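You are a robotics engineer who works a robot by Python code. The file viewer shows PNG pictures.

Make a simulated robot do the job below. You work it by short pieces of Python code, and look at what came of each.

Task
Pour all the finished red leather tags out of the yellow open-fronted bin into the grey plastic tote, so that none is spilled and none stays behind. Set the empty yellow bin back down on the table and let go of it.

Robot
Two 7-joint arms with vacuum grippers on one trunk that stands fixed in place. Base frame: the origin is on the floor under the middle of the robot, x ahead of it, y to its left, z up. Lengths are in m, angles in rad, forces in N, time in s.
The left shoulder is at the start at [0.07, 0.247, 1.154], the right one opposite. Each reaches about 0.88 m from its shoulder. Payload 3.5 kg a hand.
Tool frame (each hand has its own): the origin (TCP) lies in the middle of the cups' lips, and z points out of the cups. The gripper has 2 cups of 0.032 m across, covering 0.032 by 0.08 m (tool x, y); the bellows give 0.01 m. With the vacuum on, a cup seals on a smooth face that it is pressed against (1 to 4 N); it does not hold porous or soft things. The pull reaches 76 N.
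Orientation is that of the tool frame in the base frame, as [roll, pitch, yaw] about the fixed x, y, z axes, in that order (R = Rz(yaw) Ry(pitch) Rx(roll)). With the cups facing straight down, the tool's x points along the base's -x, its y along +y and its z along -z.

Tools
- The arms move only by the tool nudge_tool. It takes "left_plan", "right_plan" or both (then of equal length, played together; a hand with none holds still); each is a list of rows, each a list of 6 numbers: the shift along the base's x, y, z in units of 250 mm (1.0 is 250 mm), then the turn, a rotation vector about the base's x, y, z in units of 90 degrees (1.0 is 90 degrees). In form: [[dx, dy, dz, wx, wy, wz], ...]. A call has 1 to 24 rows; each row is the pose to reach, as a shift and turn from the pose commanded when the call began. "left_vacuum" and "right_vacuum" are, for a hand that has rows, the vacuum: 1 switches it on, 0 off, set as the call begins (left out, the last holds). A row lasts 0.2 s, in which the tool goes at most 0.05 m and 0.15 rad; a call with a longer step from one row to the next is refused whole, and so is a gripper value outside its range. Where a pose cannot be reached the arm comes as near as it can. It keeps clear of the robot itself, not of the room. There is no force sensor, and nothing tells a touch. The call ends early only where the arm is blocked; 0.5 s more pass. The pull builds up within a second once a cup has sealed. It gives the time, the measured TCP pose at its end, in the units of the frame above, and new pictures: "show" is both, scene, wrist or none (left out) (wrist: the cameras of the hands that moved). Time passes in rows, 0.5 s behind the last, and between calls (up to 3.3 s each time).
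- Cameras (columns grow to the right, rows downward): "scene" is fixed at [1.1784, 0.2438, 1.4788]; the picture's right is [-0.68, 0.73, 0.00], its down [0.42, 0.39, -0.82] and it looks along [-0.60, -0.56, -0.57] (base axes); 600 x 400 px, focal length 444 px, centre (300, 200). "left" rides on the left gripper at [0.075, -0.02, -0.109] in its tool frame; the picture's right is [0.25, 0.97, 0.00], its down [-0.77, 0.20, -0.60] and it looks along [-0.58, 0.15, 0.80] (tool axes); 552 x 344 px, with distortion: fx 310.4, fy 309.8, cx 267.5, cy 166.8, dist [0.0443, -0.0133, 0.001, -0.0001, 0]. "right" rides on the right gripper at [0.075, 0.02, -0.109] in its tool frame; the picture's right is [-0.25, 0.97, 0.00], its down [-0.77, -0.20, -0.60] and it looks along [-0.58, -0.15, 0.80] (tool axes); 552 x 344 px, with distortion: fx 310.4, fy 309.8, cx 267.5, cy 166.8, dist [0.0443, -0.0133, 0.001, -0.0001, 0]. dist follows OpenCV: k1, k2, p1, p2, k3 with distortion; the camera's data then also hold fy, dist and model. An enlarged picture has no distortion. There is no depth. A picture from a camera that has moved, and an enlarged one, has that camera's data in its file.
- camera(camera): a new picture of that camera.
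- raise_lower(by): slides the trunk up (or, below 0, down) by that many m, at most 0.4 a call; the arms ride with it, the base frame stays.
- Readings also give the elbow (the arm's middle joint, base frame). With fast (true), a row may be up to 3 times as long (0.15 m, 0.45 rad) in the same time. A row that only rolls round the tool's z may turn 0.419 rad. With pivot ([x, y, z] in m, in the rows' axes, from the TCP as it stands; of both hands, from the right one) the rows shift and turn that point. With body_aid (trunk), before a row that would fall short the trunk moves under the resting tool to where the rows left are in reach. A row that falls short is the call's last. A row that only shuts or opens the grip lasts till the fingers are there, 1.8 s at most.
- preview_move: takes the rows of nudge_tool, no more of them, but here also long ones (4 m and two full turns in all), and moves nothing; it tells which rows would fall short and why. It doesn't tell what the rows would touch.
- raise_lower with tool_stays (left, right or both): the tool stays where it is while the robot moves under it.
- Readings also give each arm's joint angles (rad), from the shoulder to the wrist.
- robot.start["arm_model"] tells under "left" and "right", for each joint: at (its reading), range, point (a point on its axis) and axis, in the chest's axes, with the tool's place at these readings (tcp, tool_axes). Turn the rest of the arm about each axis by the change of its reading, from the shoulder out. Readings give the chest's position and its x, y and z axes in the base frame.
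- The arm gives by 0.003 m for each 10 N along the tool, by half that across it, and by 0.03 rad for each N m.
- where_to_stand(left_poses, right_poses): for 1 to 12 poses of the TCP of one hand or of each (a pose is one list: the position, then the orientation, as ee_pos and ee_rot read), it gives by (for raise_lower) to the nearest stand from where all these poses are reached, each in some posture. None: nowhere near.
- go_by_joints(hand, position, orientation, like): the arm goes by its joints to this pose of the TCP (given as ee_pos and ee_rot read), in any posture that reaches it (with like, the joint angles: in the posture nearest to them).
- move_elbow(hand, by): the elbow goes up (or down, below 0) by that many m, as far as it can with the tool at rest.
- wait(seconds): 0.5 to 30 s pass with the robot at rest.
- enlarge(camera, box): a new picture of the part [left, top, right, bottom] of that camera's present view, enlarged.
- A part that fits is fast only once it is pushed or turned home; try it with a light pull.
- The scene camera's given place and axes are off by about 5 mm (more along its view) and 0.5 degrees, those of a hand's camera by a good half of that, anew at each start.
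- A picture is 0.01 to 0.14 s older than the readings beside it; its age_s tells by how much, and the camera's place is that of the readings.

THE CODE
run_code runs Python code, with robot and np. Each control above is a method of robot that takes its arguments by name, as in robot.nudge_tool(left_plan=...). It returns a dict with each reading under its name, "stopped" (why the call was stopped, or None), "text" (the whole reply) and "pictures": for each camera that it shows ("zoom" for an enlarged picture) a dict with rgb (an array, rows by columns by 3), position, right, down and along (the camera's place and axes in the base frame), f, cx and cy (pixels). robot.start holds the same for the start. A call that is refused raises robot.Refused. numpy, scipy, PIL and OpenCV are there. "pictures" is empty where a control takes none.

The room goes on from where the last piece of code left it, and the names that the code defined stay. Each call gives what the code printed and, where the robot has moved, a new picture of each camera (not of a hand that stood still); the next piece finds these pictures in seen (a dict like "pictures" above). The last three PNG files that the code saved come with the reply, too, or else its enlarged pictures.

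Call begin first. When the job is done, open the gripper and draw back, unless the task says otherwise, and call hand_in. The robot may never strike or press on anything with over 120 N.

Request:
begin()

```text
The code runs in /workdir/runs/start0.
clock: 0.0
left_ee_pos: [0.5272, 0.0333, 1.1434]
left_ee_rot: [-3.139, 0.001, 3.141]
left_joint angles: [2.604, -0.108, 0.62, 1.513, 0.49, -1.079, 0.152]
left_elbow: [0.2754, 0.1909, 1.4467]
right_ee_pos: [0.456, -0.4491, 1.2164]
right_ee_rot: [-3.14, 0.003, 3.14]
right_joint angles: [2.824, 0.017, -0.705, 1.665, -0.518, -1.178, -0.199]
right_elbow: [0.2058, -0.2736, 1.4867]
trunk travel left (down, up): [-0.65, 0.19]
chest position: [-0.0055, 0.0041, 1.159]
chest axes: [[1.0, -0.0002, 0.0048], [0.0002, 1.0, -0.0037], [-0.0048, 0.0037, 1.0]]
at 0 s; pictures: scene, right, left
```

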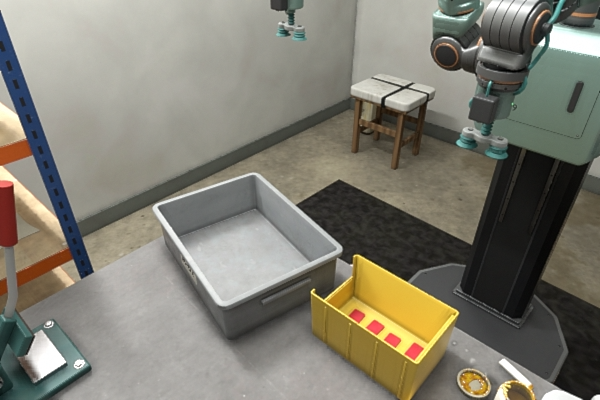

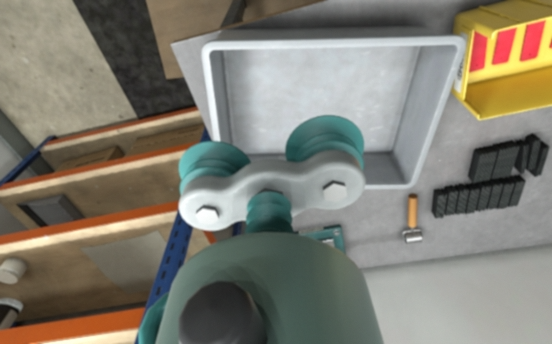

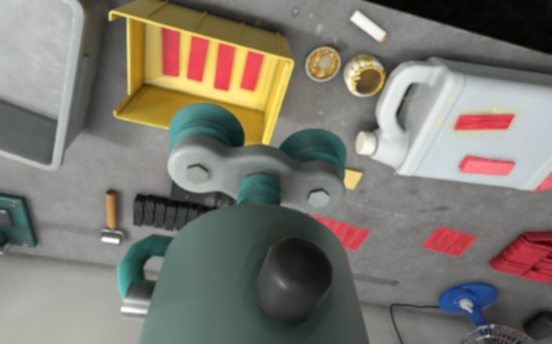

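```python
import json
print(robot.start.keys())
for k,v in robot.start.items():
    if k not in ('pictures','text'): print(k, v)
for c,p in robot.start['pictures'].items():
    print(c,{k:v for k,v in p.items() if k!='rgb'})
from PIL import Image
z=robot.enlarge(camera='scene',box=[290,240,480,400]); 
Image.fromarray(z['pictures']['zoom']['rgb']).save('a.png'); print({k:v for k,v in z['pictures']['zoom'].items() if k!='rgb'})
z1=z['pictures']['zoom']
z=robot.enlarge(camera='scene',box=[140,160,360,350]); 
Image.fromarray(z['pictures']['zoom']['rgb']).save('b.png'); print({k:v for k,v in z['pictures']['zoom'].items() if k!='rgb'})
z2=z['pictures']['zoom']
z=robot.enlarge(camera='left',box=[90,0,320,150]); 
Image.fromarray(z['pictures']['zoom']['rgb']).save('c.png'); print({k:v for k,v in z['pictures']['zoom'].items() if k!='rgb'})
z3=z['pictures']['zoom']
print(z1['rgb'].shape,z2['rgb'].shape,z3['rgb'].shape)
```

```text
dict_keys(['stopped', 'text', 'clock', 'left_ee_pos', 'left_ee_rot', 'left_joint angles', 'left_elbow', 'right_ee_pos', 'right_ee_rot', 'right_joint angles', 'right_elbow', 'trunk travel left (down, up)', 'chest position', 'chest axes', 'pictures', 'arm_model'])
stopped None
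clock 0.0
left_ee_pos [0.5272, 0.0333, 1.1434]
left_ee_rot [-3.139, 0.001, 3.141]
left_joint angles [2.604, -0.108, 0.62, 1.513, 0.49, -1.079, 0.152]
left_elbow [0.2754, 0.1909, 1.4467]
right_ee_pos [0.456, -0.4491, 1.2164]
right_ee_rot [-3.14, 0.003, 3.14]
right_joint angles [2.824, 0.017, -0.705, 1.665, -0.518, -1.178, -0.199]
right_elbow [0.2058, -0.2736, 1.4867]
trunk travel left (down, up) [-0.65, 0.19]
chest position [-0.0055, 0.0041, 1.159]
chest axes [[1.0, -0.0002, 0.0048], [0.0002, 1.0, -0.0037], [-0.0048, 0.0037, 1.0]]
arm_model {'left': {'at': [2.60368, -0.10751, 0.61977, 1.5132, 0.49114, -1.07879, 0.15254], 'range': [[-1.15192, 2.96706], [-0.40143, 2.56563], [-2.56563, 2.56563], [0.03491, 2.51327], [-1.46608, 1.46608], [-2.00713, 2.00713], [-3.00197, 3.00197]], 'point': [[0.0755, 0.17, -0.004], [0.0755, 0.2425, -0.0037], [0.1305, 0.2306, 0.0875], [0.2796, 0.1851, 0.2855], [0.4718, 0.0339, 0.2037], [0.5392, 0.0237, 0.1663], [0.5387, 0.0241, 0.1113]], 'axis': [[0.0, -1.0, -0.0037], [-0.8563, -0.0019, 0.5164], [-0.5134, 0.1105, -0.851], [0.5426, 0.8101, -0.2222], [0.4744, -0.0772, 0.8769], [-0.1515, -0.9884, -0.005], [0.0084, -0.0064, 0.9999]], 'slides': [False, False, False, False, False, False, False], 'tcp': [0.5376, 0.025, -0.0237], 'tool_axes': [[-1.0, -0.0005, 0.0084], [-0.0005, 1.0, 0.0064], [-0.0084, 0.0064, -0.9999]]}, 'right': {'at': [2.82447, 0.01676, -0.70424, 1.66574, -0.51784, -1.17775, -0.19897], 'range': [[-1.15192, 2.96706], [-0.40143, 2.56563], [-2.56563, 2.56563], [0.03491, 2.51327], [-1.46608, 1.46608], [-2.00713, 2.00713], [-3.00197, 3.00197]], 'point': [[0.0755, -0.1784, -0.0053], [0.0755, -0.251, -0.0055], [0.1094, -0.2531, 0.0961], [0.2109, -0.2783, 0.3254], [0.3985, -0.4451, 0.2663], [0.4686, -0.4591, 0.2358], [0.4681, -0.4587, 0.1808]],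 'axis': [[0.0, -1.0, -0.0037], [0.9486, 0.0012, -0.3164], [0.3164, -0.0203, 0.9484], [0.6183, 0.7627, -0.1899], [-0.3832, 0.0815, -0.9201], [-0.1975, -0.9803, -0.0046], [-0.0083, 0.0063, -0.9999]], 'slides': [False, False, False, False, False, False, False], 'tcp': [0.467, -0.4579, 0.0458], 'tool_axes': [[-1.0, -0.0002, 0.0083], [-0.0001, 1.0, 0.0063], [-0.0083, 0.0063, -0.9999]]}}
scene {'position': array([1.1784, 0.2438, 1.4788]), 'right': array([-0.6799,  0.7333,  0.    ]), 'down': array([ 0.4162,  0.3858, -0.8234]), 'along': array([-0.6038, -0.5598, -0.5675]), 'f': 444.1, 'cx': 300.0, 'cy': 200.0, 'age_s': 0.043}
right {'position': array([ 0.3822, -0.4297,  1.3254]), 'right': array([ 2.521e-01,  9.677e-01, -8.000e-04]), 'down': array([ 0.7698, -0.2001,  0.6061]), 'along': array([ 0.5863, -0.1535, -0.7954]), 'f': 310.4, 'cx': 267.5, 'cy': 166.8, 'fy': 309.8, 'dist': array([ 0.0443, -0.0133,  0.001 , -0.0001,  0.    ]), 'model': 'radial', 'age_s': 0.034}
left {'position': array([0.4527, 0.0127, 1.2538]), 'right': array([-0.2522,  0.9677, -0.0011]), 'down': array([0.7697, 0.2013, 0.6058]), 'along': array([ 0.5864,  0.1519, -0.7957]), 'f': 310.4, 'cx': 267.5, 'cy': 166.8, 'fy': 309.8, 'dist': array([ 0.0443, -0.0133,  0.001 , -0.0001,  0.    ]), 'model': 'radial', 'age_s': 0.037}
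{'position': array([1.1784, 0.2438, 1.4788]), 'right': array([-0.6799,  0.7333,  0.    ]), 'down': array([ 0.4162,  0.3858, -0.8234]), 'along': array([-0.6038, -0.5598, -0.5675]), 'f': 1110.3, 'cx': 87.5, 'cy': -100.0, 'age_s': 0.043}
{'position': array([1.1784, 0.2438, 1.4788]), 'right': array([-0.6799,  0.7333,  0.    ]), 'down': array([ 0.4162,  0.3858, -0.8234]), 'along': array([-0.6038, -0.5598, -0.5675]), 'f': 935.0, 'cx': 405.3, 'cy': 84.2, 'age_s': 0.043}
{'position': array([0.4527, 0.0127, 1.2538]), 'right': array([-0.2522,  0.9677, -0.0011]), 'down': array([0.7697, 0.2013, 0.6058]), 'along': array([ 0.5864,  0.1519, -0.7957]), 'f': 724.1, 'cx': 419.1, 'cy': 385.5, 'age_s': 0.037}
(400, 600, 3) (400, 600, 3) (347, 552, 3)
at 0 s; pictures: a.png, b.png, c.png
```

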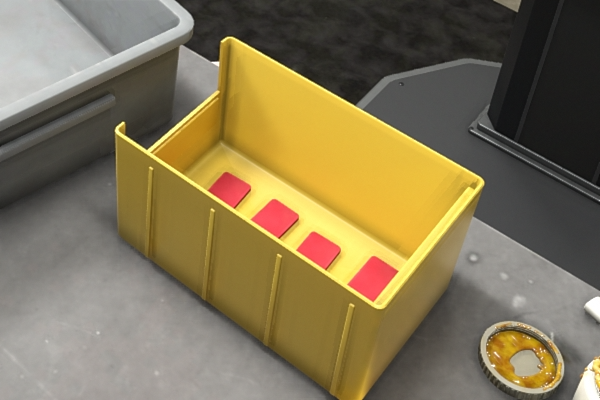

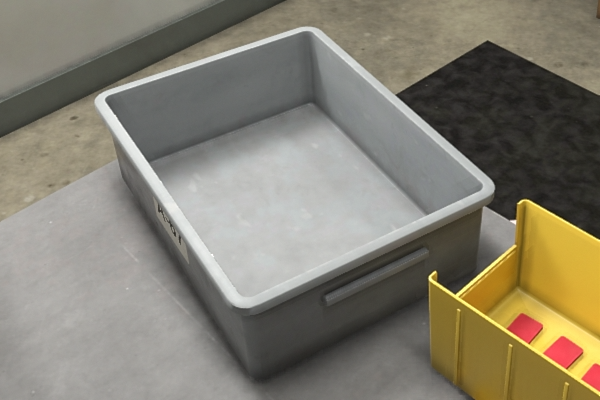

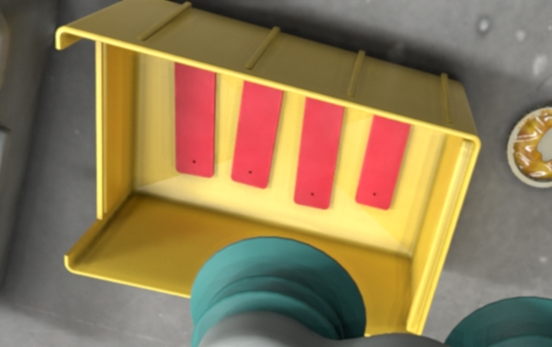

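```python
import cv2
from scipy.spatial.transform import Rotation as Rot
np.set_printoptions(precision=4,suppress=True)
def ray(p,uv):
    u,v=uv
    if 'dist' in p and p.get('dist') is not None:
        K=np.array([[p['f'],0,p['cx']],[0,p.get('fy',p['f']),p['cy']],[0,0,1]])
        x,y=cv2.undistortPoints(np.array([[[u,v]]],float),K,np.array(p['dist'])).ravel()
    else:
        x=(u-p['cx'])/p['f']; y=(v-p['cy'])/p['f']
    d=x*np.array(p['right'])+y*np.array(p['down'])+np.array(p['along'])
    return np.array(p['position']),d/np.linalg.norm(d)
def tri(*obs):
    A=np.zeros((3,3));b=np.zeros(3);rs=[]
    for p,uv in obs:
        o,d=ray(p,uv);M=np.eye(3)-np.outer(d,d);A+=M;b+=M@o;rs.append((o,M))
    X=np.linalg.solve(A,b)
    return X,[round(float(np.linalg.norm(M@(X-o))),4) for o,M in rs]
def onz(p,uv,z):
    o,d=ray(p,uv);return o+d*(z-o[2])/d[2]
def proj(p,X):
    X=np.array(X,float)-p['position']
    x=X@p['right'];y=X@p['down'];z=X@p['along']
    x=x/z;y=y/z
    if 'dist' in p and p.get('dist') is not None:
        k1,k2,p1,p2,k3=p['dist'];r2=x*x+y*y
        f=1+k1*r2+k2*r2*r2
        x,y=x*f+2*p1*x*y+p2*(r2+2*x*x),y*f+p1*(r2+2*y*y)+2*p2*x*y
    return np.array([p['f']*x+p['cx'],p.get('fy',p['f'])*y+p['cy']])
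print('A',tri((z1,(121,126)),(z3,(67,260))))
print('B',tri((z1,(226,39)),(z3,(58,32))))
print('C',tri((z1,(482,181)),(z3,(479,140))))
print('D',tri((z1,(383,308)),(z3,(418,340))))
print('floor front far',tri((z1,(222,142)),(z3,(135,40))))
R0=robot.start['pictures']['right'];L0=robot.start['pictures']['left'];S0=robot.start['pictures']['scene']
print('tote')
print(tri((z2,(313,28)),(R0,(203,43))))
print(tri((z2,(494,186)),(R0,(464,38))))
print(tri((z2,(243,308)),(R0,(412,187)),(L0,(57,168))))
print(tri((z2,(311,103)),(R0,(225,50))))
z=robot.enlarge(camera='right',box=[180,10,552,230]); z4=z['pictures']['zoom']
Image.fromarray(z4['rgb']).save('a.png')
z=robot.enlarge(camera='left',box=[276,0,552,172]); z5=z['pictures']['zoom']
Image.fromarray(z5['rgb']).save('b.png')
z=robot.enlarge(camera='scene',box=[420,300,600,400]); z6=z['pictures']['zoom']
Image.fromarray(z6['rgb']).save('c.png')
```

```text
A (array([ 0.7142, -0.1493,  0.846 ]), [0.0018, 0.0018])
B (array([ 0.5789, -0.1497,  0.8467]), [0.0021, 0.0021])
C (array([0.5763, 0.0794, 0.8474]), [0.0003, 0.0003])
D (array([0.7174, 0.0808, 0.8438]), [0.0004, 0.0004])
floor front far (array([ 0.5992, -0.1348,  0.7524]), [0.0022, 0.0022])
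tote
(array([ 0.4895, -0.5581,  0.8438]), [0.0013, 0.0013])
(array([ 0.579 , -0.1872,  0.8467]), [0.0003, 0.0003])
(array([ 0.8568, -0.2504,  0.8399]), [0.0023, 0.0058, 0.0071])
(array([ 0.5253, -0.5419,  0.7526]), [0.0067, 0.0067])
at 0 s; pictures: a.png, b.png, c.png
```

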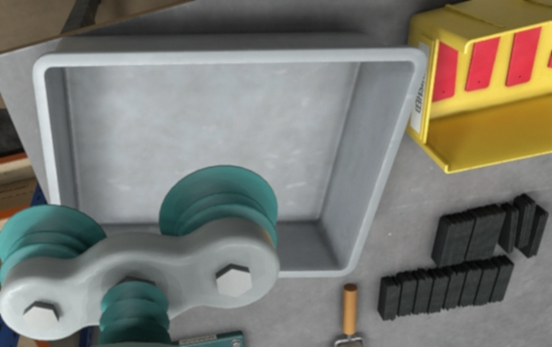

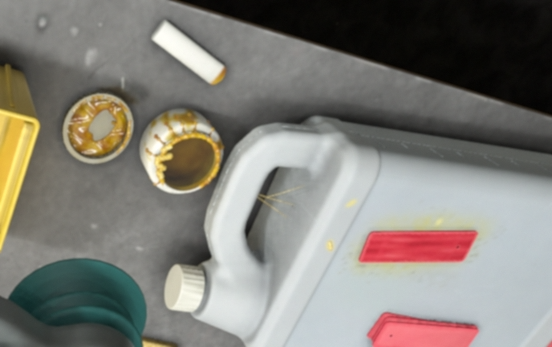

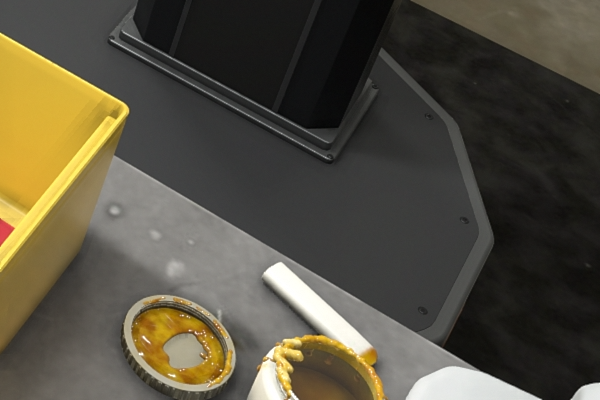

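```python
print('lid',tri((z6,(184,352)),(z5,(101,125))))
print('white tip',tri((z6,(371,357)),(z5,(219,78))))
print('spot',tri((z6,(114,210)),(z5,(41,22))), tri((z6,(175,269)),(z5,(90,57))))
for zt in (0.72,0.73):
    print([onz(z6,uv,zt) for uv in [(115,155),(470,365)]],[onz(z5,uv,zt) for uv in [(180,0),(550,112)]], onz(R0,(172,43),zt), onz(R0,(325,0),zt))
    print('bin bottom',onz(z1,(119,235),zt),onz(z1,(450,283),zt),onz(z2,(255,380),zt),onz(z2,(474,270),zt))
z=robot.enlarge(camera='scene',box=[400,0,600,170]); z7=z['pictures']['zoom']
Image.fromarray(z7['rgb']).save('a.png')
z=robot.enlarge(camera='scene',box=[240,0,340,60]); z8=z['pictures']['zoom']
Image.fromarray(z8['rgb']).save('b.png')
z=robot.enlarge(camera='right',box=[430,0,552,130]); z9=z['pictures']['zoom']
Image.fromarray(z9['rgb']).save('c.png')
```

```text
lid (array([0.602 , 0.1522, 0.7253]), [0.0014, 0.0014])
white tip (array([0.541 , 0.2289, 0.732 ]), [0.0026, 0.0026])
spot (array([0.5397, 0.0791, 0.725 ]), [0.0009, 0.0009]) (array([0.5539, 0.1246, 0.7246]), [0.0013, 0.0013])
[array([0.4956, 0.0595, 0.72  ]), array([0.4965, 0.2733, 0.72  ])] [array([0.4998, 0.1761, 0.72  ]), array([0.4988, 0.512 , 0.72  ])] [ 0.5018 -0.6456  0.72  ] [ 0.5027 -0.3592  0.72  ]
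bin bottom [ 0.7157 -0.1492  0.72  ] [0.5705 0.0769 0.72  ] [ 0.8459 -0.2654  0.72  ] [ 0.5857 -0.2017  0.72  ]
[array([0.5046, 0.0619, 0.73  ]), array([0.5055, 0.2729, 0.73  ])] [array([0.4989, 0.1731, 0.73  ]), array([0.4979, 0.5027, 0.73  ])] [ 0.4998 -0.642   0.73  ] [ 0.5007 -0.3603  0.73  ]
bin bottom [ 0.7218 -0.144   0.73  ] [0.5785 0.0791 0.73  ] [ 0.8503 -0.2587  0.73  ] [ 0.5935 -0.1958  0.73  ]
at 0 s; pictures: a.png, b.png, c.png
```

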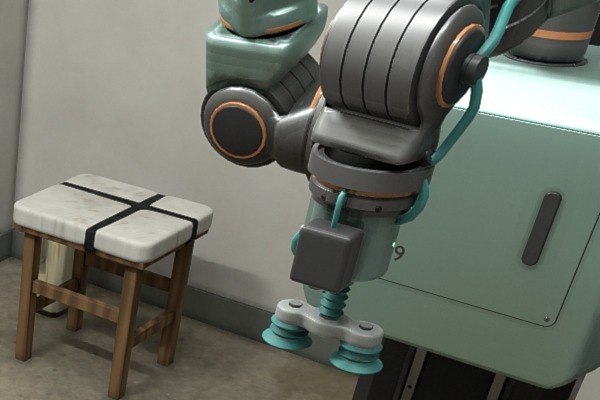

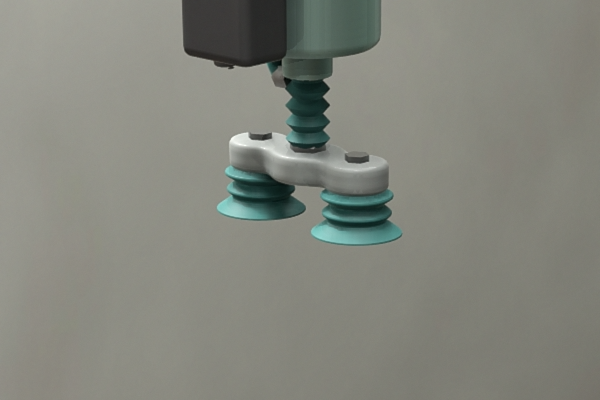

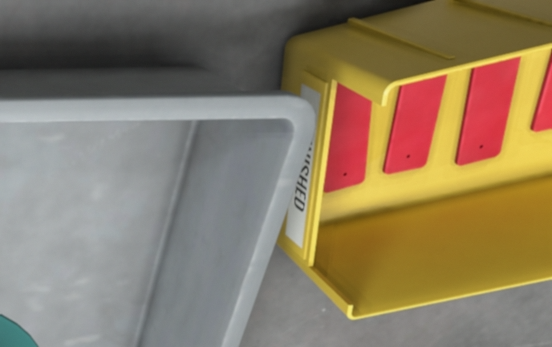

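```python
def onx(p,uv,x):
    o,d=ray(p,uv);return o+d*(x-o[0])/d[0]
for uv in [(139,38),(188,5),(250,68),(277,30),(350,98),(362,53),(451,124),(444,75)]:
    print(onx(z3,uv,0.576))
print('far ribs')
for uv in [(151,168),(148,258),(212,210),(205,298),(279,255),(267,343),(351,305),(333,392)]:
    print(onx(z1,uv,0.718))
print('lip',tri((z1,(219,93)),(z3,(100,42))),tri((z3,(101,217)),(z9,(312,265))),tri((z1,(219,93)),(z9,(332,82))))
def Rgrasp(phi):
    # tool z=+x; phi=0: tool x=+y ; roll about base x
    R=np.array([[0,1,0],[0,0,1],[1,0,0]],float).T
    return Rot.from_rotvec([np.radians(phi),0,0]).as_matrix()@R
def rpy(R): return list(Rot.from_matrix(R).as_euler('xyz'))
def pose(p,R): return [float(v) for v in list(p)+rpy(R)]
for phi0 in (0,90,180,-90):
    ps=[pose([0.50,-0.035,0.79],Rgrasp(phi0)),pose([0.58,-0.035,0.79],Rgrasp(phi0)),pose([0.58,-0.035,0.96],Rgrasp(phi0)),pose([0.6,-0.35,0.96],Rgrasp(phi0+70)),pose([0.6,-0.38,0.95],Rgrasp(phi0+140))]
    print(phi0,'R',robot.where_to_stand(right_poses=ps)['text'])
    print(phi0,'L',robot.where_to_stand(left_poses=ps)['text'])
```

```text
[ 0.576  -0.1123  0.8281]
[ 0.576  -0.1107  0.7305]
[ 0.576  -0.0523  0.8288]
[ 0.576  -0.0527  0.7315]
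[0.576  0.0045 0.8347]
[0.576  0.0045 0.7302]
[0.576  0.0632 0.8331]
[0.576  0.0619 0.7283]
far ribs
[ 0.718  -0.1168  0.8282]
[ 0.718  -0.1155  0.7218]
[ 0.718  -0.0582  0.8277]
[ 0.718  -0.0569  0.7245]
[0.718  0.0011 0.8283]
[0.718  0.0023 0.7255]
[0.718  0.0599 0.8274]
[0.718  0.0606 0.7253]
lip (array([ 0.5927, -0.1438,  0.7986]), [0.0008, 0.0008]) (array([ 0.7126, -0.1463,  0.7911]), [0.0034, 0.0034]) (array([ 0.5906, -0.148 ,  0.7948]), [0.0017, 0.0017])
0 R by: 0.0
0 L by: None
code4:17: UserWarning: Gimbal lock detected. Setting third angle to zero since it is not possible to uniquely determine all angles.
  ps=[pose([0.50,-0.035,0.79],Rgrasp(phi0)),pose([0.58,-0.035,0.79],Rgrasp(phi0)),pose([0.58,-0.035,0.96],Rgrasp(phi0)),pose([0.6,-0.35,0.96],Rgrasp(phi0+70)),pose([0.6,-0.38,0.95],Rgrasp(phi0+140))]
90 R by: -0.2
90 L by: None
180 R by: 0.0
180 L by: None
-90 R by: 0.0
-90 L by: None
at 0 s; pictures: scene
```

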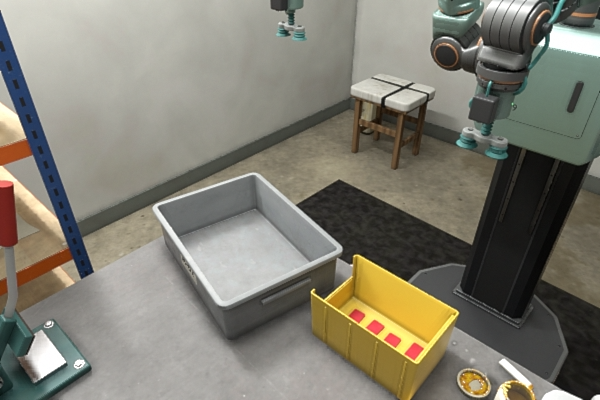

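```python
import warnings; warnings.filterwarnings('ignore')
from scipy.optimize import least_squares
AM=robot.start['arm_model']
CH=np.array(robot.start['chest position']);CA=np.array(robot.start['chest axes']).T
def fk(h,q,dz=0,full=False):
    m=AM[h];R=np.eye(3);t=np.zeros(3);pts=[]
    for i in range(7):
        a=np.array(m['axis'][i]);p=np.array(m['point'][i])
        pts.append(R@p+t)
        Ri=Rot.from_rotvec(a/np.linalg.norm(a)*(q[i]-m['at'][i])).as_matrix()
        t=t+R@(p-Ri@p);R=R@Ri
    P=R@np.array(m['tcp'])+t;Rt=R@np.array(m['tool_axes']).T
    o=CH+[0,0,dz]
    if full: return o+CA@P,CA@Rt,[o+CA@p for p in pts]
    return o+CA@P,CA@Rt
print(fk('right',robot.start['right_joint angles'],full=True))
def ik(h,p,R,q0,dz=0,w=0.01):
    rg=np.array(AM[h]['range']);mid=rg.mean(1);half=(rg[:,1]-rg[:,0])/2
    def f(q):
        P,Rt=fk(h,q,dz)
        return np.r_[(P-p)*10,Rot.from_matrix(Rt@R.T).as_rotvec()*3,w*((q-mid)/half)**3*3,w*(q-q0)]
    s=least_squares(f,np.clip(q0,rg[:,0]+1e-3,rg[:,1]-1e-3),bounds=(rg[:,0],rg[:,1]))
    return s.x,np.linalg.norm(s.fun[:6]),np.min(np.minimum(s.x-rg[:,0],rg[:,1]-s.x))
rng=np.random.default_rng(0)
rg=np.array(AM['right']['range'])
for dz in (0,-0.1,-0.2):
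    sols=[]
    for k in range(12):
        q,e,m=ik('right',np.array([0.578,-0.026,0.785]),Rgrasp(0),rng.uniform(rg[:,0],rg[:,1]),dz)
        if e<0.02: sols.append(q); print(dz,q,round(m,2),fk('right',q,dz,True)[2][3])
```

```text
(array([ 0.4612, -0.4541,  1.2088]), array([[-1.    ,  0.0005, -0.0036],
       [ 0.0005,  1.    ,  0.0022],
       [ 0.0037,  0.0022, -1.    ]]), [array([ 0.07  , -0.1743,  1.1547]), array([ 0.07  , -0.2469,  1.1548]), array([ 0.1034, -0.2487,  1.2565]), array([ 0.2039, -0.2731,  1.4864]), array([ 0.3917, -0.4403,  1.4289]), array([ 0.4619, -0.4545,  1.3988]), array([ 0.4617, -0.4543,  1.3438])])
0 [ 0.3573  0.113   1.9031  1.4253 -1.1507  0.2984 -1.3086] 0.32 [ 0.2048 -0.258   0.8226]
0 [ 0.3138  0.0952  1.9771  1.4377 -1.0986  0.2536 -1.3461] 0.37 [ 0.1923 -0.2524  0.8176]
0 [ 1.3534 -0.0562  0.716   1.5281  0.57    1.758   1.4208] 0.25 [ 0.4121 -0.2065  1.0551]
0 [ 0.4239  0.1336  1.7908  1.4062 -1.2252  0.3689 -1.2547] 0.24 [ 0.2235 -0.2644  0.831 ]
0 [ 0.316   0.0963  1.9732  1.4371 -1.1014  0.2559 -1.3441] 0.36 [ 0.1929 -0.2527  0.8178]
0 [ 0.4014  0.1275  1.8286  1.4127 -1.2007  0.3448 -1.2725] 0.27 [ 0.2172 -0.2625  0.8281]
0 [ 0.3912  0.1244  1.8458  1.4155 -1.1893  0.3339 -1.2806] 0.28 [ 0.2144 -0.2615  0.8267]
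0 [ 0.302   0.0899  1.9972  1.441  -1.084   0.2416 -1.3566] 0.38 [ 0.1888 -0.2507  0.8164]
-0.1 [1.5542 0.073  0.8078 1.8214 0.2937 1.7887 1.0494] 0.22 [ 0.4276 -0.2506  1.0273]
-0.1 [ 0.3185  0.082   2.0778  1.7481 -1.0952  0.4032 -1.6502] 0.37 [ 0.1965 -0.2491  0.7191]
-0.1 [1.595  0.0374 0.7107 1.8266 0.0608 1.784  0.9188] 0.22 [ 0.4282 -0.24    1.0398]
-0.1 [ 0.3853  0.1174  1.9834  1.7355 -1.177   0.4506 -1.6081] 0.29 [ 0.2161 -0.2604  0.7275]
-0.1 [ 0.2961  0.0684  2.1099  1.7522 -1.0664  0.3874 -1.6651] 0.4 [ 0.1898 -0.2447  0.7167]
-0.1 [ 0.3627  0.1063  2.0152  1.7398 -1.1498  0.4345 -1.6218] 0.32 [ 0.2096 -0.2569  0.7245]
-0.2 [1.6463 0.2339 1.0349 2.0094 0.2643 1.7762 0.7795] 0.23 [ 0.4239 -0.3037  0.9656]
-0.2 [ 1.8056  0.0955  0.7109  2.0054 -0.399   1.7813  0.4673] 0.23 [ 0.4233 -0.2608  1.015 ]
-0.2 [ 0.3928 -0.0073  2.1501  1.9501 -1.1721  0.5727 -1.9569] 0.29 [ 0.2224 -0.2183  0.6313]
-0.2 [ 0.4471  0.0283  2.0835  1.9423 -1.2425  0.6028 -1.9302] 0.22 [ 0.2385 -0.2299  0.6386]
-0.2 [ 0.4182  0.0099  2.1189  1.9465 -1.2056  0.5867 -1.9443] 0.26 [ 0.23   -0.2239  0.6346]
-0.2 [1.6655 0.2242 1.0012 2.0107 0.1989 1.7744 0.749 ] 0.23 [ 0.4242 -0.3008  0.9715]
-0.2 [ 0.4189  0.0104  2.1181  1.9463 -1.2062  0.5871 -1.9437] 0.26 [ 0.2302 -0.2241  0.6347]
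-0.2 [ 0.395  -0.0059  2.1476  1.9498 -1.1749  0.5738 -1.9558] 0.29 [ 0.223  -0.2187  0.6316]
at 0 s; pictures: none, as the robot has not moved
```

```python
path=[([0.50,-0.026,0.785],0),([0.578,-0.026,0.785],0),([0.578,-0.026,0.86],0),([0.578,-0.026,0.94],0),([0.59,-0.15,0.94],0),([0.6,-0.28,0.94],0),([0.6,-0.3,0.94],40),([0.6,-0.33,0.94],80),([0.6,-0.36,0.93],110),([0.6,-0.38,0.92],140),([0.6,-0.38,0.92],165)]
for dz in (0.1,0,-0.1):
  for q0 in ([0.302,0.0899,1.9972,1.441,-1.084,0.2416,-1.3566],[1.3534,-0.0562,0.716,1.5281,0.57,1.758,1.4208]):
    q=np.array(q0);print('dz',dz)
    for p,a in path:
        q,e,m=ik('right',np.array(p),Rgrasp(a),q,dz)
        print(p,a,q,round(e,3),round(m,2),fk('right',q,dz,True)[2][3])
```

```text
dz 0.1
[0.5, -0.026, 0.785] 0 [ 0.1181  0.0331  1.991   1.2148 -1.1325 -0.0323 -1.2141] 0.0 0.33 [ 0.1247 -0.2303  0.9007]
[0.578, -0.026, 0.785] 0 [ 0.3324 -0.0144  1.9028  0.9519 -1.1168  0.0895 -1.0018] 0.0 0.35 [ 0.196  -0.2123  0.9207]
[0.578, -0.026, 0.86] 0 [ 0.3325  0.0882  1.9256  1.3336 -1.122   0.2344 -1.2517] 0.0 0.34 [ 0.1972 -0.2493  0.9194]
[0.578, -0.026, 0.94] 0 [ 0.3395  0.1138  1.9901  1.617  -1.1262  0.3572 -1.4943] 0.0 0.34 [ 0.2012 -0.2592  0.9212]
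[0.59, -0.15, 0.94] 0 [ 0.3906  0.4686  1.9566  1.7763 -1.0759  0.451  -1.262 ] 0.0 0.39 [ 0.2071 -0.3825  0.9523]
[0.6, -0.28, 0.94] 0 [ 0.5195  0.8298  1.8003  1.7913 -1.0205  0.4644 -0.8704] 0.0 0.45 [ 0.2069 -0.49    1.0294]
[0.6, -0.3, 0.94] 40 [ 0.5484  0.8801  1.7585  1.7836 -1.0176  0.4572 -0.1079] 0.0 0.45 [ 0.2059 -0.5028  1.0433]
[0.6, -0.33, 0.94] 80 [ 0.5803  0.9477  1.7141  1.7664 -1.0032  0.4361  0.6812] 0.0 0.46 [ 0.2017 -0.519   1.0618]
[0.6, -0.36, 0.93] 110 [ 0.5957  0.9909  1.6754  1.7106 -0.9928  0.3911  1.3   ] 0.0 0.47 [ 0.197  -0.5288  1.073 ]
[0.6, -0.38, 0.92] 140 [ 0.5812  1.0069  1.6806  1.659  -0.9786  0.3477  1.8806] 0.0 0.49 [ 0.192  -0.5323  1.075 ]
[0.6, -0.38, 0.92] 165 [ 0.5465  1.0038  1.733   1.6621 -0.9583  0.3359  2.3037] 0.0 0.51 [ 0.1874 -0.5318  1.0712]
dz 0.1
[0.5, -0.026, 0.785] 0 [ 1.0995 -0.153   0.5564  1.3605  0.4424  1.8662  1.4336] 0.0 0.14 [ 0.3704 -0.1763  1.072 ]
[0.578, -0.026, 0.785] 0 [ 1.156  -0.1929  0.435   1.1763  0.1799  1.632   1.2772] 0.0 0.21 [ 0.3772 -0.1656  1.0886]
[0.578, -0.026, 0.86] 0 [ 1.3377 -0.1046  0.5782  1.4702  0.2688  1.7273  1.2513] 0.0 0.28 [ 0.408  -0.1928  1.1477]
[0.578, -0.026, 0.94] 0 [1.4803 0.0106 0.7394 1.7086 0.3385 1.7798 1.1656] 0.0 0.23 [ 0.4239 -0.2298  1.1995]
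[0.59, -0.15, 0.94] 0 [1.6324 0.0975 0.4362 1.8417 0.347  1.7551 1.47  ] 0.0 0.25 [ 0.4279 -0.2687  1.2485]
[0.6, -0.28, 0.94] 0 [1.7054 0.0451 0.0082 1.8504 0.2953 1.7217 1.8487] 0.0 0.29 [ 0.4279 -0.2628  1.2718]
[0.6, -0.3, 0.94] 40 [ 1.6872 -0.0642 -0.25    1.8454 -0.222   1.7202  2.3052] 0.001 0.29 [ 0.4281 -0.2317  1.2663]
[0.6, -0.33, 0.94] 80 [ 1.5732 -0.1629 -0.5769  1.7871 -0.8285  1.7543  2.7302] 0.001 0.24 [ 0.4254 -0.2058  1.2295]
[0.6, -0.36, 0.93] 110 [ 1.3877 -0.1828 -0.8593  1.6499 -1.3411  1.8354  3.002 ] 0.003 0.0 [ 0.416  -0.2052  1.17  ]
[0.6, -0.38, 0.92] 140 [ 1.4728  0.1525 -0.4617  1.4771 -1.4661  1.4973  3.002 ] 0.365 0.0 [ 0.4166 -0.3149  1.1927]
[0.6, -0.38, 0.92] 165 [ 0.8975  0.9898  1.1992  1.6284 -1.1592  0.4669  2.4326] 0.0 0.31 [ 0.2352 -0.5296  1.1084]
dz 0
[0.5, -0.026, 0.785] 0 [ 0.097   0.1036  2.0201  1.6467 -1.119   0.1297 -1.5354] 0.0 0.35 [ 0.1181 -0.2559  0.7994]
[0.578, -0.026, 0.785] 0 [ 0.3162  0.0963  1.973   1.437  -1.1016  0.256  -1.344 ] 0.0 0.36 [ 0.193  -0.2528  0.8179]
[0.578, -0.026, 0.86] 0 [ 0.3421  0.1093  2.0108  1.6756 -1.1274  0.3864 -1.5552] 0.0 0.34 [ 0.2026 -0.2579  0.8217]
[0.578, -0.026, 0.94] 0 [ 0.3765  0.0583  2.0849  1.8671 -1.1598  0.5119 -1.7999] 0.0 0.31 [ 0.2159 -0.2407  0.8272]
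[0.59, -0.15, 0.94] 0 [ 0.4569  0.4733  2.0449  2.0275 -1.1047  0.6584 -1.4948] 0.0 0.36 [ 0.2286 -0.3851  0.8642]
[0.6, -0.28, 0.94] 0 [ 0.6858  0.9491  1.7758  2.0441 -0.9982  0.6811 -0.9311] 0.0 0.47 [ 0.2223 -0.5196  0.9785]
[0.6, -0.3, 0.94] 40 [ 0.7564  1.0133  1.6842  2.0362 -0.9934  0.6698 -0.143 ] 0.0 0.47 [ 0.2203 -0.5337  1.0005]
[0.6, -0.33, 0.94] 80 [ 0.8252  1.095   1.6003  2.019  -0.9608  0.6367  0.6731] 0.0 0.49 [ 0.2111 -0.5502  1.0255]
[0.6, -0.36, 0.93] 110 [ 0.8628  1.1516  1.5326  1.9721 -0.9392  0.577   1.2999] 0.0 0.53 [ 0.2012 -0.5606  1.0407]
[0.6, -0.38, 0.92] 140 [ 0.8587  1.1778  1.517   1.9288 -0.9255  0.5277  1.882 ] 0.0 0.54 [ 0.1942 -0.565   1.0452]
[0.6, -0.38, 0.92] 165 [ 0.8271  1.1777  1.5584  1.9299 -0.9131  0.5231  2.3119] 0.0 0.55 [ 0.1916 -0.565   1.0422]
dz 0
[0.5, -0.026, 0.785] 0 [ 1.2952 -0.0226  0.7218  1.729   0.4195  1.9844  1.252 ] 0.001 0.02 [ 0.4069 -0.2183  1.0352]
[0.578, -0.026, 0.785] 0 [ 1.3772 -0.0648  0.657   1.5454  0.3856  1.7508  1.2939] 0.0 0.26 [ 0.4139 -0.2048  1.0622]
[0.578, -0.026, 0.86] 0 [1.5029 0.0457 0.795  1.7577 0.3834 1.7878 1.1532] 0.0 0.22 [ 0.4256 -0.2411  1.1087]
[0.578, -0.026, 0.94] 0 [1.6026 0.168  0.9498 1.9328 0.3372 1.7889 0.9424] 0.0 0.22 [ 0.4269 -0.2817  1.148 ]
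[0.59, -0.15, 0.94] 0 [1.8405 0.2549 0.5859 2.0687 0.3967 1.7146 1.3329] 0.0 0.29 [ 0.4143 -0.3204  1.223 ]
[0.6, -0.28, 0.94] 0 [1.9819 0.073  0.0564 2.0734 0.4693 1.669  1.9572] 0.0 0.34 [ 0.4092 -0.2713  1.2687]
[0.6, -0.3, 0.94] 40 [ 1.9714 -0.0928 -0.2179  2.074   0.0114  1.6633  2.5167] 0.001 0.31 [ 0.41   -0.2206  1.2657]
[0.6, -0.33, 0.94] 80 [ 1.8029 -0.3013 -0.672   2.0349 -0.7221  1.6966  2.9717] 0.002 0.03 [ 0.4132 -0.1594  1.2108]
[0.6, -0.36, 0.93] 110 [ 1.5817 -0.2906 -0.9644  1.8786 -1.4661  1.7422  3.002 ] 0.199 0.0 [ 0.4198 -0.1691  1.1408]
[0.6, -0.38, 0.92] 140 [ 1.7987  0.1337 -0.51    1.796  -1.4661  1.3564  3.002 ] 0.463 0.0 [ 0.4191 -0.3096  1.2078]
[0.6, -0.38, 0.92] 165 [ 1.3097  1.1152  0.9055  1.9082 -1.1249  0.6114  2.4176] 0.0 0.34 [ 0.2381 -0.557   1.0899]
dz -0.1
[0.5, -0.026, 0.785] 0 [ 0.1051  0.0647  2.069   1.9523 -1.1326  0.2799 -1.8516] 0.0 0.33 [ 0.1223 -0.2427  0.6999]
[0.578, -0.026, 0.785] 0 [ 0.3387  0.0935  2.0492  1.7443 -1.1205  0.4175 -1.6371] 0.0 0.35 [ 0.2025 -0.2528  0.7215]
[0.578, -0.026, 0.86] 0 [ 0.3874  0.035   2.1074  1.9057 -1.1704  0.5419 -1.8659] 0.0 0.3 [ 0.2199 -0.2327  0.7292]
[0.578, -0.026, 0.94] 0 [ 0.4568 -0.0939  2.2007  2.0212 -1.2428  0.6572 -2.1517] 0.001 0.22 [ 0.2423 -0.1884  0.7457]
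[0.59, -0.15, 0.94] 0 [ 0.5425  0.3671  2.1973  2.1911 -1.1657  0.8806 -1.8043] 0.001 0.3 [ 0.2624 -0.3516  0.7707]
[0.6, -0.28, 0.94] 0 [ 0.9629  1.0538  1.7097  2.2134 -0.88    0.9198 -0.8439] 0.0 0.3 [ 0.2394 -0.5423  0.942 ]
[0.6, -0.3, 0.94] 40 [ 1.1223  1.1288  1.5215  2.2057 -0.8577  0.8945 -0.012 ] 0.0 0.31 [ 0.2323 -0.5566  0.9748]
[0.6, -0.33, 0.94] 80 [ 1.2486  1.2166  1.388   2.1884 -0.7826  0.835   0.8324] 0.0 0.32 [ 0.213  -0.5714  1.001 ]
[0.6, -0.36, 0.93] 110 [ 1.3125  1.2788  1.294   2.1495 -0.7505  0.7501  1.4442] 0.0 0.36 [ 0.195  -0.5804  1.0129]
[0.6, -0.38, 0.92] 140 [ 1.3159  1.3112  1.2659  2.1141 -0.7405  0.6873  2.0081] 0.0 0.4 [ 0.1842 -0.5846  1.0153]
[0.6, -0.38, 0.92] 165 [ 1.2761  1.3136  1.3135  2.1146 -0.7304  0.6852  2.4395] 0.0 0.4 [ 0.1825 -0.5848  1.0122]
dz -0.1
[0.5, -0.026, 0.785] 0 [1.5623 0.0034 0.6964 2.0099 0.0195 2.0071 0.892 ] 0.029 0.0 [ 0.4271 -0.2282  1.0278]
[0.578, -0.026, 0.785] 0 [1.5738 0.0578 0.7636 1.8246 0.1882 1.7858 0.9902] 0.0 0.22 [ 0.428  -0.2461  1.0333]
[0.578, -0.026, 0.86] 0 [1.6466 0.1848 0.9452 1.9711 0.2225 1.7814 0.8318] 0.0 0.23 [ 0.4262 -0.2878  1.0635]
[0.578, -0.026, 0.94] 0 [1.6751 0.3105 1.1542 2.0796 0.1528 1.7555 0.5458] 0.0 0.25 [ 0.4183 -0.329   1.0785]
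[0.59, -0.15, 0.94] 0 [1.9769 0.4837 0.8063 2.2204 0.3641 1.6012 1.0235] 0.0 0.29 [ 0.3787 -0.3932  1.164 ]
[0.6, -0.28, 0.94] 0 [ 2.2651 -0.0166  0.0235  2.223   0.5894  1.5206  2.1521] 0.001 0.29 [ 0.3644 -0.2403  1.2594]
[0.6, -0.3, 0.94] 40 [ 2.2326 -0.235  -0.2817  2.2223  0.1333  1.5257  2.7668] 0.002 0.17 [ 0.364  -0.1722  1.2459]
[0.6, -0.33, 0.94] 80 [ 2.0374 -0.4014 -0.7493  2.1728 -0.792   1.5374  3.002 ] 0.126 0.0 [ 0.3813 -0.1269  1.1861]
[0.6, -0.36, 0.93] 110 [ 1.8822 -0.3151 -0.9594  2.0627 -1.4661  1.5013  3.002 ] 0.279 0.0 [ 0.4063 -0.1605  1.1443]
[0.6, -0.38, 0.92] 140 [ 1.9816  1.0954  0.3561  2.0957 -1.0486  0.7654  2.1471] 0.0 0.42 [ 0.2404 -0.5596  1.0972]
[0.6, -0.38, 0.92] 165 [ 1.652   1.2626  0.8494  2.1087 -0.8442  0.7105  2.492 ] 0.0 0.4 [ 0.2019 -0.5803  1.0448]
at 0 s; pictures: none, as the robot has not moved
```

```python
state={}
def upd(r):
    for k,v in r.items():
        if k not in('pictures','text'): state[k]=v
    return r
upd(robot.start)
def cur(h): return np.array(state[h+'_ee_pos']),Rot.from_euler('xyz',state[h+'_ee_rot']).as_matrix()
cmd={h:cur(h) for h in('left','right')}
def rows(dp,rv,step=0.03,astep=0.1,ease=True):
    dp=np.array(dp,float);rv=np.array(rv,float)
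    n=int(np.ceil(max(np.linalg.norm(dp)/step,np.linalg.norm(rv)/astep,1)))
    if ease and n>2:
        n=min(24,n+2); w=np.ones(n); w[0]=w[-1]=0.35; w[1]=w[-2]=0.75; s=np.cumsum(w)/w.sum()
    else:
        n=min(n,24); s=np.arange(1,n+1)/n
    return [[float(v) for v in np.r_[dp*t/0.25,rv*t/(np.pi/2)]] for t in s]
def rel(h,dp=(0,0,0),rv=(0,0,0),step=0.03,astep=0.1,vac=None,show=None,**kw):
    a={h+'_plan':rows(dp,rv,step,astep)}
    if vac is not None:a[h+'_vacuum']=vac
    if show:a['show']=show
    r=upd(robot.nudge_tool(**a,**kw))
    print(h,r['stopped'],r[h+'_ee_pos'],r[h+'_ee_rot'],r[h+'_joint angles'],'t',r['clock'])
    return r
def goto(h,p,R=None,**kw):
    P,Rc=cur(h)
    rv=np.zeros(3) if R is None else Rot.from_matrix(R@Rc.T).as_rotvec()
    return rel(h,np.array(p)-P,rv,**kw)
# rack post: intersect two vertical planes
def l2(p,uv):
    o,d=ray(p,uv);return o[:2],d[:2]/np.linalg.norm(d[:2])
o1,d1=l2(S0,(60,200));o2,d2=l2(R0,(180,235))
t=np.linalg.solve(np.c_[d1,-d2],o2-o1);print('post',o1+t[0]*d1)
r=goto('left',[0.50,0.22,1.16])
qt,e,m=ik('right',np.array([0.50,-0.30,1.08]),Rgrasp(0),np.array([0.6858,0.9491,1.7758,2.0441,-0.9982,0.6811,-0.9311]))
print(qt,e,m)
q0=np.array(state['right_joint angles'])
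for s in np.linspace(0,1,9):
    P,R,pts=fk('right',q0+(qt-q0)*s,0,True);print(P,pts[3],pts[5])
```

```text
post [ 0.9207 -0.7985]
left None [0.4998, 0.2177, 1.158] [-3.139, 0.001, 3.141] [2.801, 0.148, 0.328, 1.796, 0.473, -1.016, -0.14] t 3.0
[ 0.2349  1.0549  2.5656  2.5133 -0.6687  0.9421 -1.0331] 0.1714605469755578 4.440892098500626e-16
[ 0.4603 -0.4542  1.2086] [ 0.2032 -0.2728  1.4867] [ 0.4607 -0.4547  1.3987]
[ 0.5056 -0.2979  1.0168] [ 0.304  -0.3079  1.4196] [ 0.5351 -0.3589  1.1943]
[ 0.4581 -0.123   0.9139] [ 0.3707 -0.3409  1.3261] [ 0.5103 -0.2493  1.046 ]
[0.4042 0.0142 0.9217] [ 0.3986 -0.3737  1.2223] [ 0.4496 -0.1602  0.982 ]
[0.403  0.0741 0.9916] [ 0.389  -0.4078  1.1232] [ 0.4027 -0.1157  0.9817]
[0.4527 0.0459 1.057 ] [ 0.3475 -0.4436  1.0412] [ 0.3827 -0.1233  1.006 ]
[ 0.51   -0.0519  1.0833] [ 0.2836 -0.4805  0.9861] [ 0.374  -0.1729  1.0289]
[ 0.5344 -0.1818  1.0797] [ 0.2095 -0.5166  0.9639] [ 0.357  -0.242   1.0481]
[ 0.5156 -0.3036  1.0752] [ 0.1397 -0.5493  0.9749] [ 0.3256 -0.3052  1.0733]
at 3 s; pictures: scene, left
```

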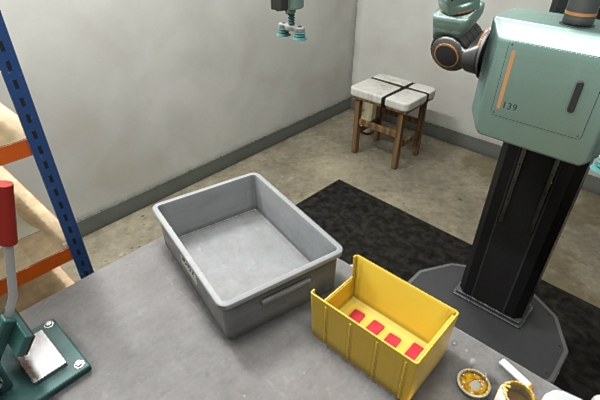

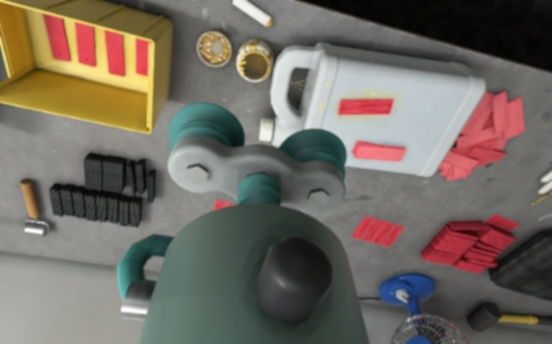

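```python
r=upd(robot.raise_lower(by=0.08));print(r['text'])
DZ=0.08
pt=np.array([0.60,-0.35,1.10])
qt,e,m=ik('right',pt,Rgrasp(0),np.array([0.6858,0.9491,1.7758,2.0441,-0.9982,0.6811,-0.9311]),DZ)
print(qt,e,m)
try:
    r=upd(robot.go_by_joints(hand='right',position=[float(v) for v in pt],orientation=[float(v) for v in rpy(Rgrasp(0))],like=[float(v) for v in qt]));print(r['text'])
except robot.Refused as ex: print('refused',ex)
```

```text
clock: 4.5
left_ee_pos: [0.4998, 0.2181, 1.2374]
left_ee_rot: [-3.139, 0.001, 3.141]
left_joint angles: [2.8, 0.152, 0.335, 1.794, 0.485, -1.016, -0.147]
left_elbow: [0.219, 0.2926, 1.5598]
right_ee_pos: [0.4556, -0.4492, 1.2956]
right_ee_rot: [-3.14, 0.003, 3.14]
right_joint angles: [2.824, 0.017, -0.707, 1.665, -0.517, -1.176, -0.202]
right_elbow: [0.2042, -0.2728, 1.5655]
trunk travel left (down, up): [-0.73, 0.11]
chest position: [-0.0044, 0.0059, 1.2369]
chest axes: [[1.0, 0.0001, 0.0039], [-0.0001, 1.0, -0.0043], [-0.0039, 0.0043, 1.0]]
[ 1.102   1.2481  1.5059  2.147  -0.7627  0.7491 -0.5534] 0.00015215335075801595 0.366248534803828
clock: 8.8
left_ee_pos: [0.4997, 0.2174, 1.2385]
left_ee_rot: [-3.139, 0.001, 3.141]
left_joint angles: [2.796, 0.152, 0.335, 1.798, 0.483, -1.009, -0.143]
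left_elbow: [0.2192, 0.2906, 1.5619]
right_ee_pos: [0.601, -0.3492, 1.0995]
right_ee_rot: [1.57, 0.002, 1.571]
right_joint angles: [1.166, 1.239, 1.412, 2.112, -0.78, 0.731, -0.522]
right_elbow: [0.201, -0.578, 1.1736]
trunk travel left (down, up): [-0.73, 0.11]
chest position: [-0.0055, 0.0059, 1.2407]
chest axes: [[1.0, 0.0, 0.0043], [0.0, 1.0, -0.0042], [-0.0043, 0.0042, 1.0]]
at 9 s; pictures: scene, right, left
```

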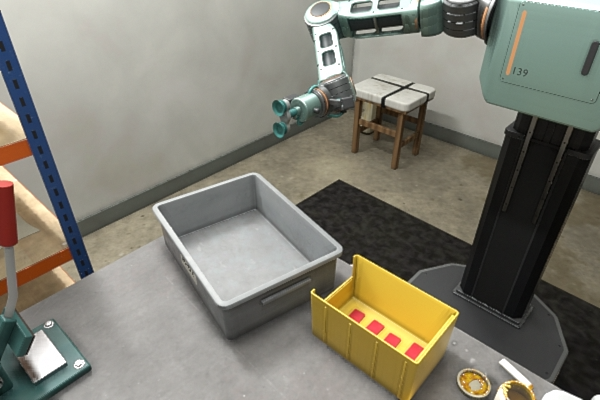

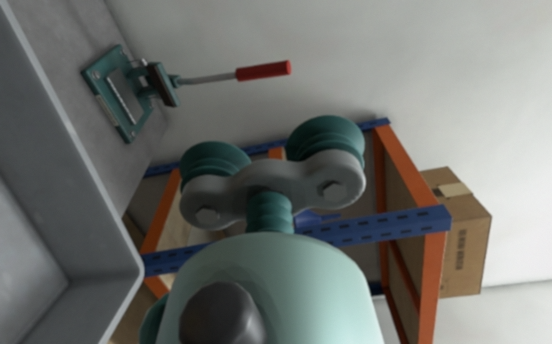

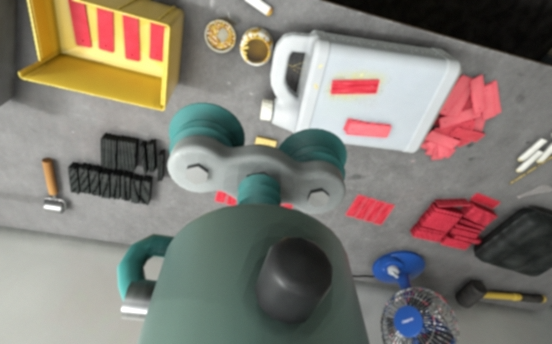

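```python
def prev(h,poses):
    P,Rc=cur(h);rs=[]
    for p,R in poses:
        rs.append([float(v) for v in np.r_[(np.array(p)-P)/0.25,Rot.from_matrix(R@Rc.T).as_rotvec()/(np.pi/2)]])
    print(robot.preview_move(**{h+'_plan':rs})['text'])
prev('right',[([0.52,-0.026,0.95],Rgrasp(0))]+[(p,Rgrasp(a)) for p,a in path])
r=goto('right',[0.52,-0.026,0.93],Rgrasp(0))
print(r['right_elbow'])
```

```text
every row is in reach
right None [0.5185, -0.0267, 0.9289] [1.57, 0.002, 1.569] [0.244, 0.15, 1.936, 1.78, -1.227, 0.323, -1.62] t 12.3
[0.1675, -0.2714, 0.8935]
at 12 s; pictures: scene, right
```

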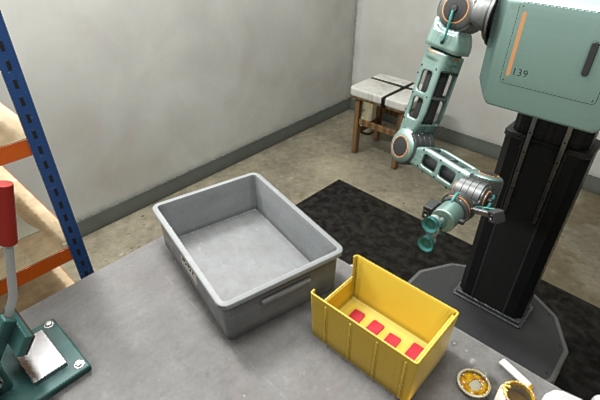

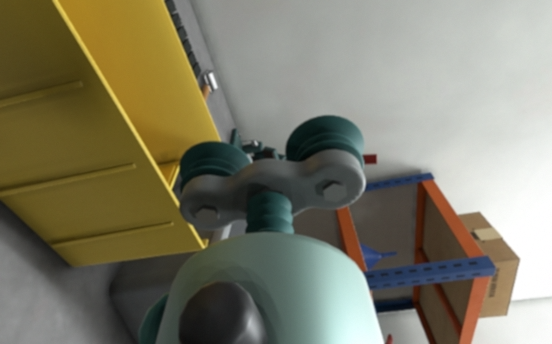

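```python
r=goto('right',[0.515,-0.026,0.79],Rgrasp(0),step=0.025,show='wrist');print(r['right_elbow'])
RA=r['pictures']['right']
Rl=Rot.from_rotvec([np.radians(-22),0,0]).as_matrix()@np.array([[0,1,0],[1,0,0],[0,0,-1]],float).T
camL=np.array([0.55,0.27,1.14]);pL=camL-Rl@np.array([0.075,-0.02,-0.109]);print(pL,Rl[:,2])
prev('left',[(pL,Rl)])
```

```text
right None [0.5159, -0.0254, 0.7908] [1.574, -0.003, 1.569] [0.187, 0.072, 1.93, 1.272, -1.161, 0.077, -1.213] t 14.3
[0.1476, -0.2452, 0.8825]
[0.57   0.1596 1.067 ] [ 0.     -0.3746 -0.9272]
every row is in reach
at 14 s; pictures: scene, right
```

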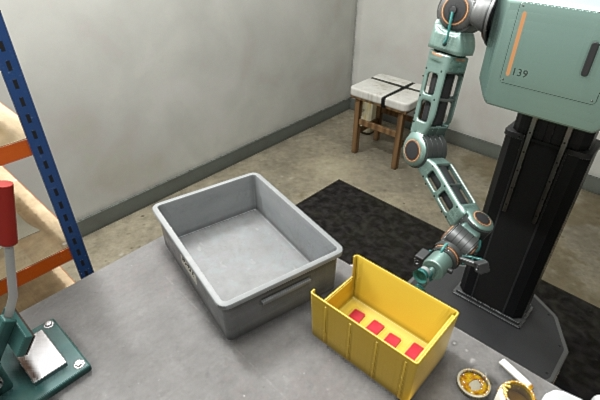

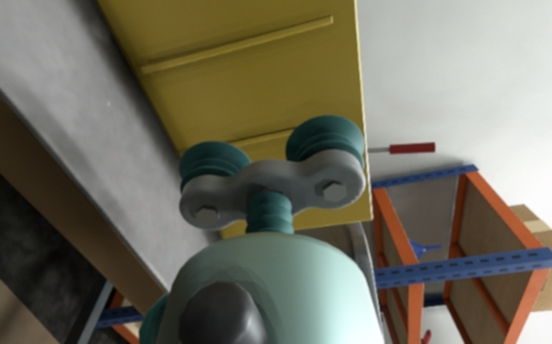

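```python
r=goto('left',pL+[0,0,0.02],Rl,show='wrist');LA=r['pictures']['left']
z=robot.enlarge(camera='left',box=[150,0,400,150]); z10=z['pictures']['zoom']
Image.fromarray(z10['rgb']).save('a.png')
for uv in [(143,70),(332,19),(293,132)]: print(onx(RA,uv,0.576))
print('top edge',[onx(RA,uv,0.578) for uv in [(356,0),(371,218)]], 'bottom',[onx(RA,uv,0.578) for uv in [(98,0),(178,152)]])
```

```text
left None [0.5706, 0.1585, 1.0893] [3.136, 0.384, 1.567] [2.396, 0.19, 0.22, 1.682, -0.124, -0.724, -1.454] t 18.6
[0.576  0.0069 0.7273]
[0.576  0.0062 0.8318]
[ 0.576  -0.053   0.7993]
top edge [array([0.578 , 0.0111, 0.8445]), array([ 0.578 , -0.1473,  0.8422])] bottom [array([0.578 , 0.043 , 0.7224]), array([ 0.578 , -0.0498,  0.7213])]
at 19 s; pictures: scene, left, a.png
```

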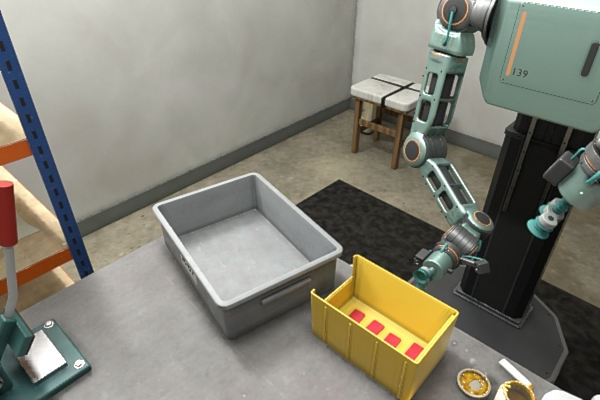

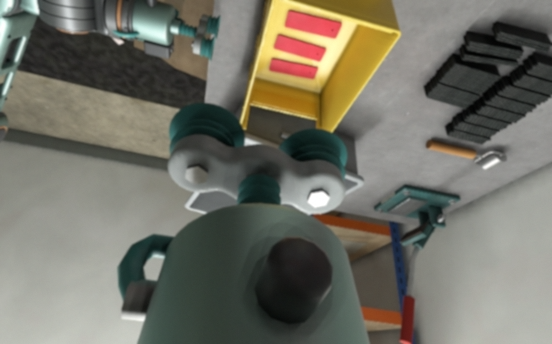

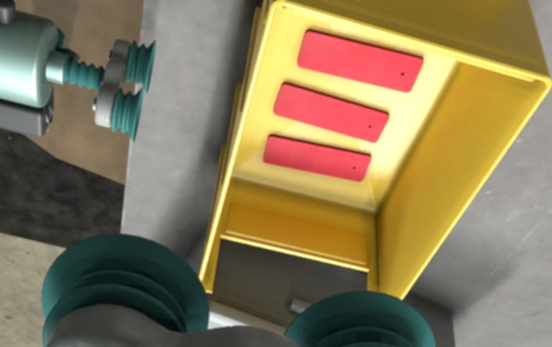

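```python
print(tri((RA,(332,19)),(z3,(350,98))), tri((RA,(143,70)),(z3,(362,53))), tri((RA,(372,219)),(z3,(57,32)),(z10,(201,290))))
print([onz(z10,uv,0.845) for uv in [(202,280),(270,8),(551,85),(403,295)]])
print('tags',[onz(z10,uv,0.728) for uv in [(268,135),(371,154),(363,183),(264,162),(306,31),(424,56),(411,93),(298,65)]])
print('lip',[onz(z10,uv,0.795) for uv in [(222,238),(367,267)]],'floor edge',[onz(z10,uv,0.727) for uv in [(232,178),(375,210)]])
r=goto('right',[0.565,-0.0245,0.786],Rgrasp(0),step=0.015,show='wrist')
z=robot.enlarge(camera='left',box=[170,0,320,100]); z11=z['pictures']['zoom']
Image.fromarray(z11['rgb']).save('a.png')
```

```text
(array([0.577 , 0.0052, 0.8319]), [0.0008, 0.0008]) (array([0.5772, 0.0055, 0.7265]), [0.0011, 0.0011]) (array([ 0.5776, -0.1482,  0.8423]), [0.0005, 0.0023, 0.0025])
[array([ 0.5744, -0.1298,  0.845 ]), array([0.5723, 0.0817, 0.845 ]), array([0.7179, 0.0837, 0.845 ]), array([ 0.7167, -0.0965,  0.845 ])]
tags [array([ 0.6029, -0.0852,  0.728 ]), array([ 0.6843, -0.0782,  0.728 ]), array([ 0.689 , -0.1079,  0.728 ]), array([ 0.6063, -0.1119,  0.728 ]), array([0.6066, 0.0041, 0.728 ]), array([0.6878, 0.0099, 0.728 ]), array([ 0.6913, -0.0189,  0.728 ]), array([ 0.6085, -0.0213,  0.728 ])]
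lip [array([ 0.5845, -0.1364,  0.795 ]), array([ 0.702, -0.131,  0.795])] floor edge [array([ 0.585 , -0.1375,  0.727 ]), array([ 0.7097, -0.134 ,  0.727 ])]
right None [0.5648, -0.0259, 0.7873] [1.574, -0.003, 1.569] [0.265, 0.023, 1.993, 1.122, -1.073, 0.068, -1.133] t 20.1
at 20 s; pictures: scene, right, a.png
```

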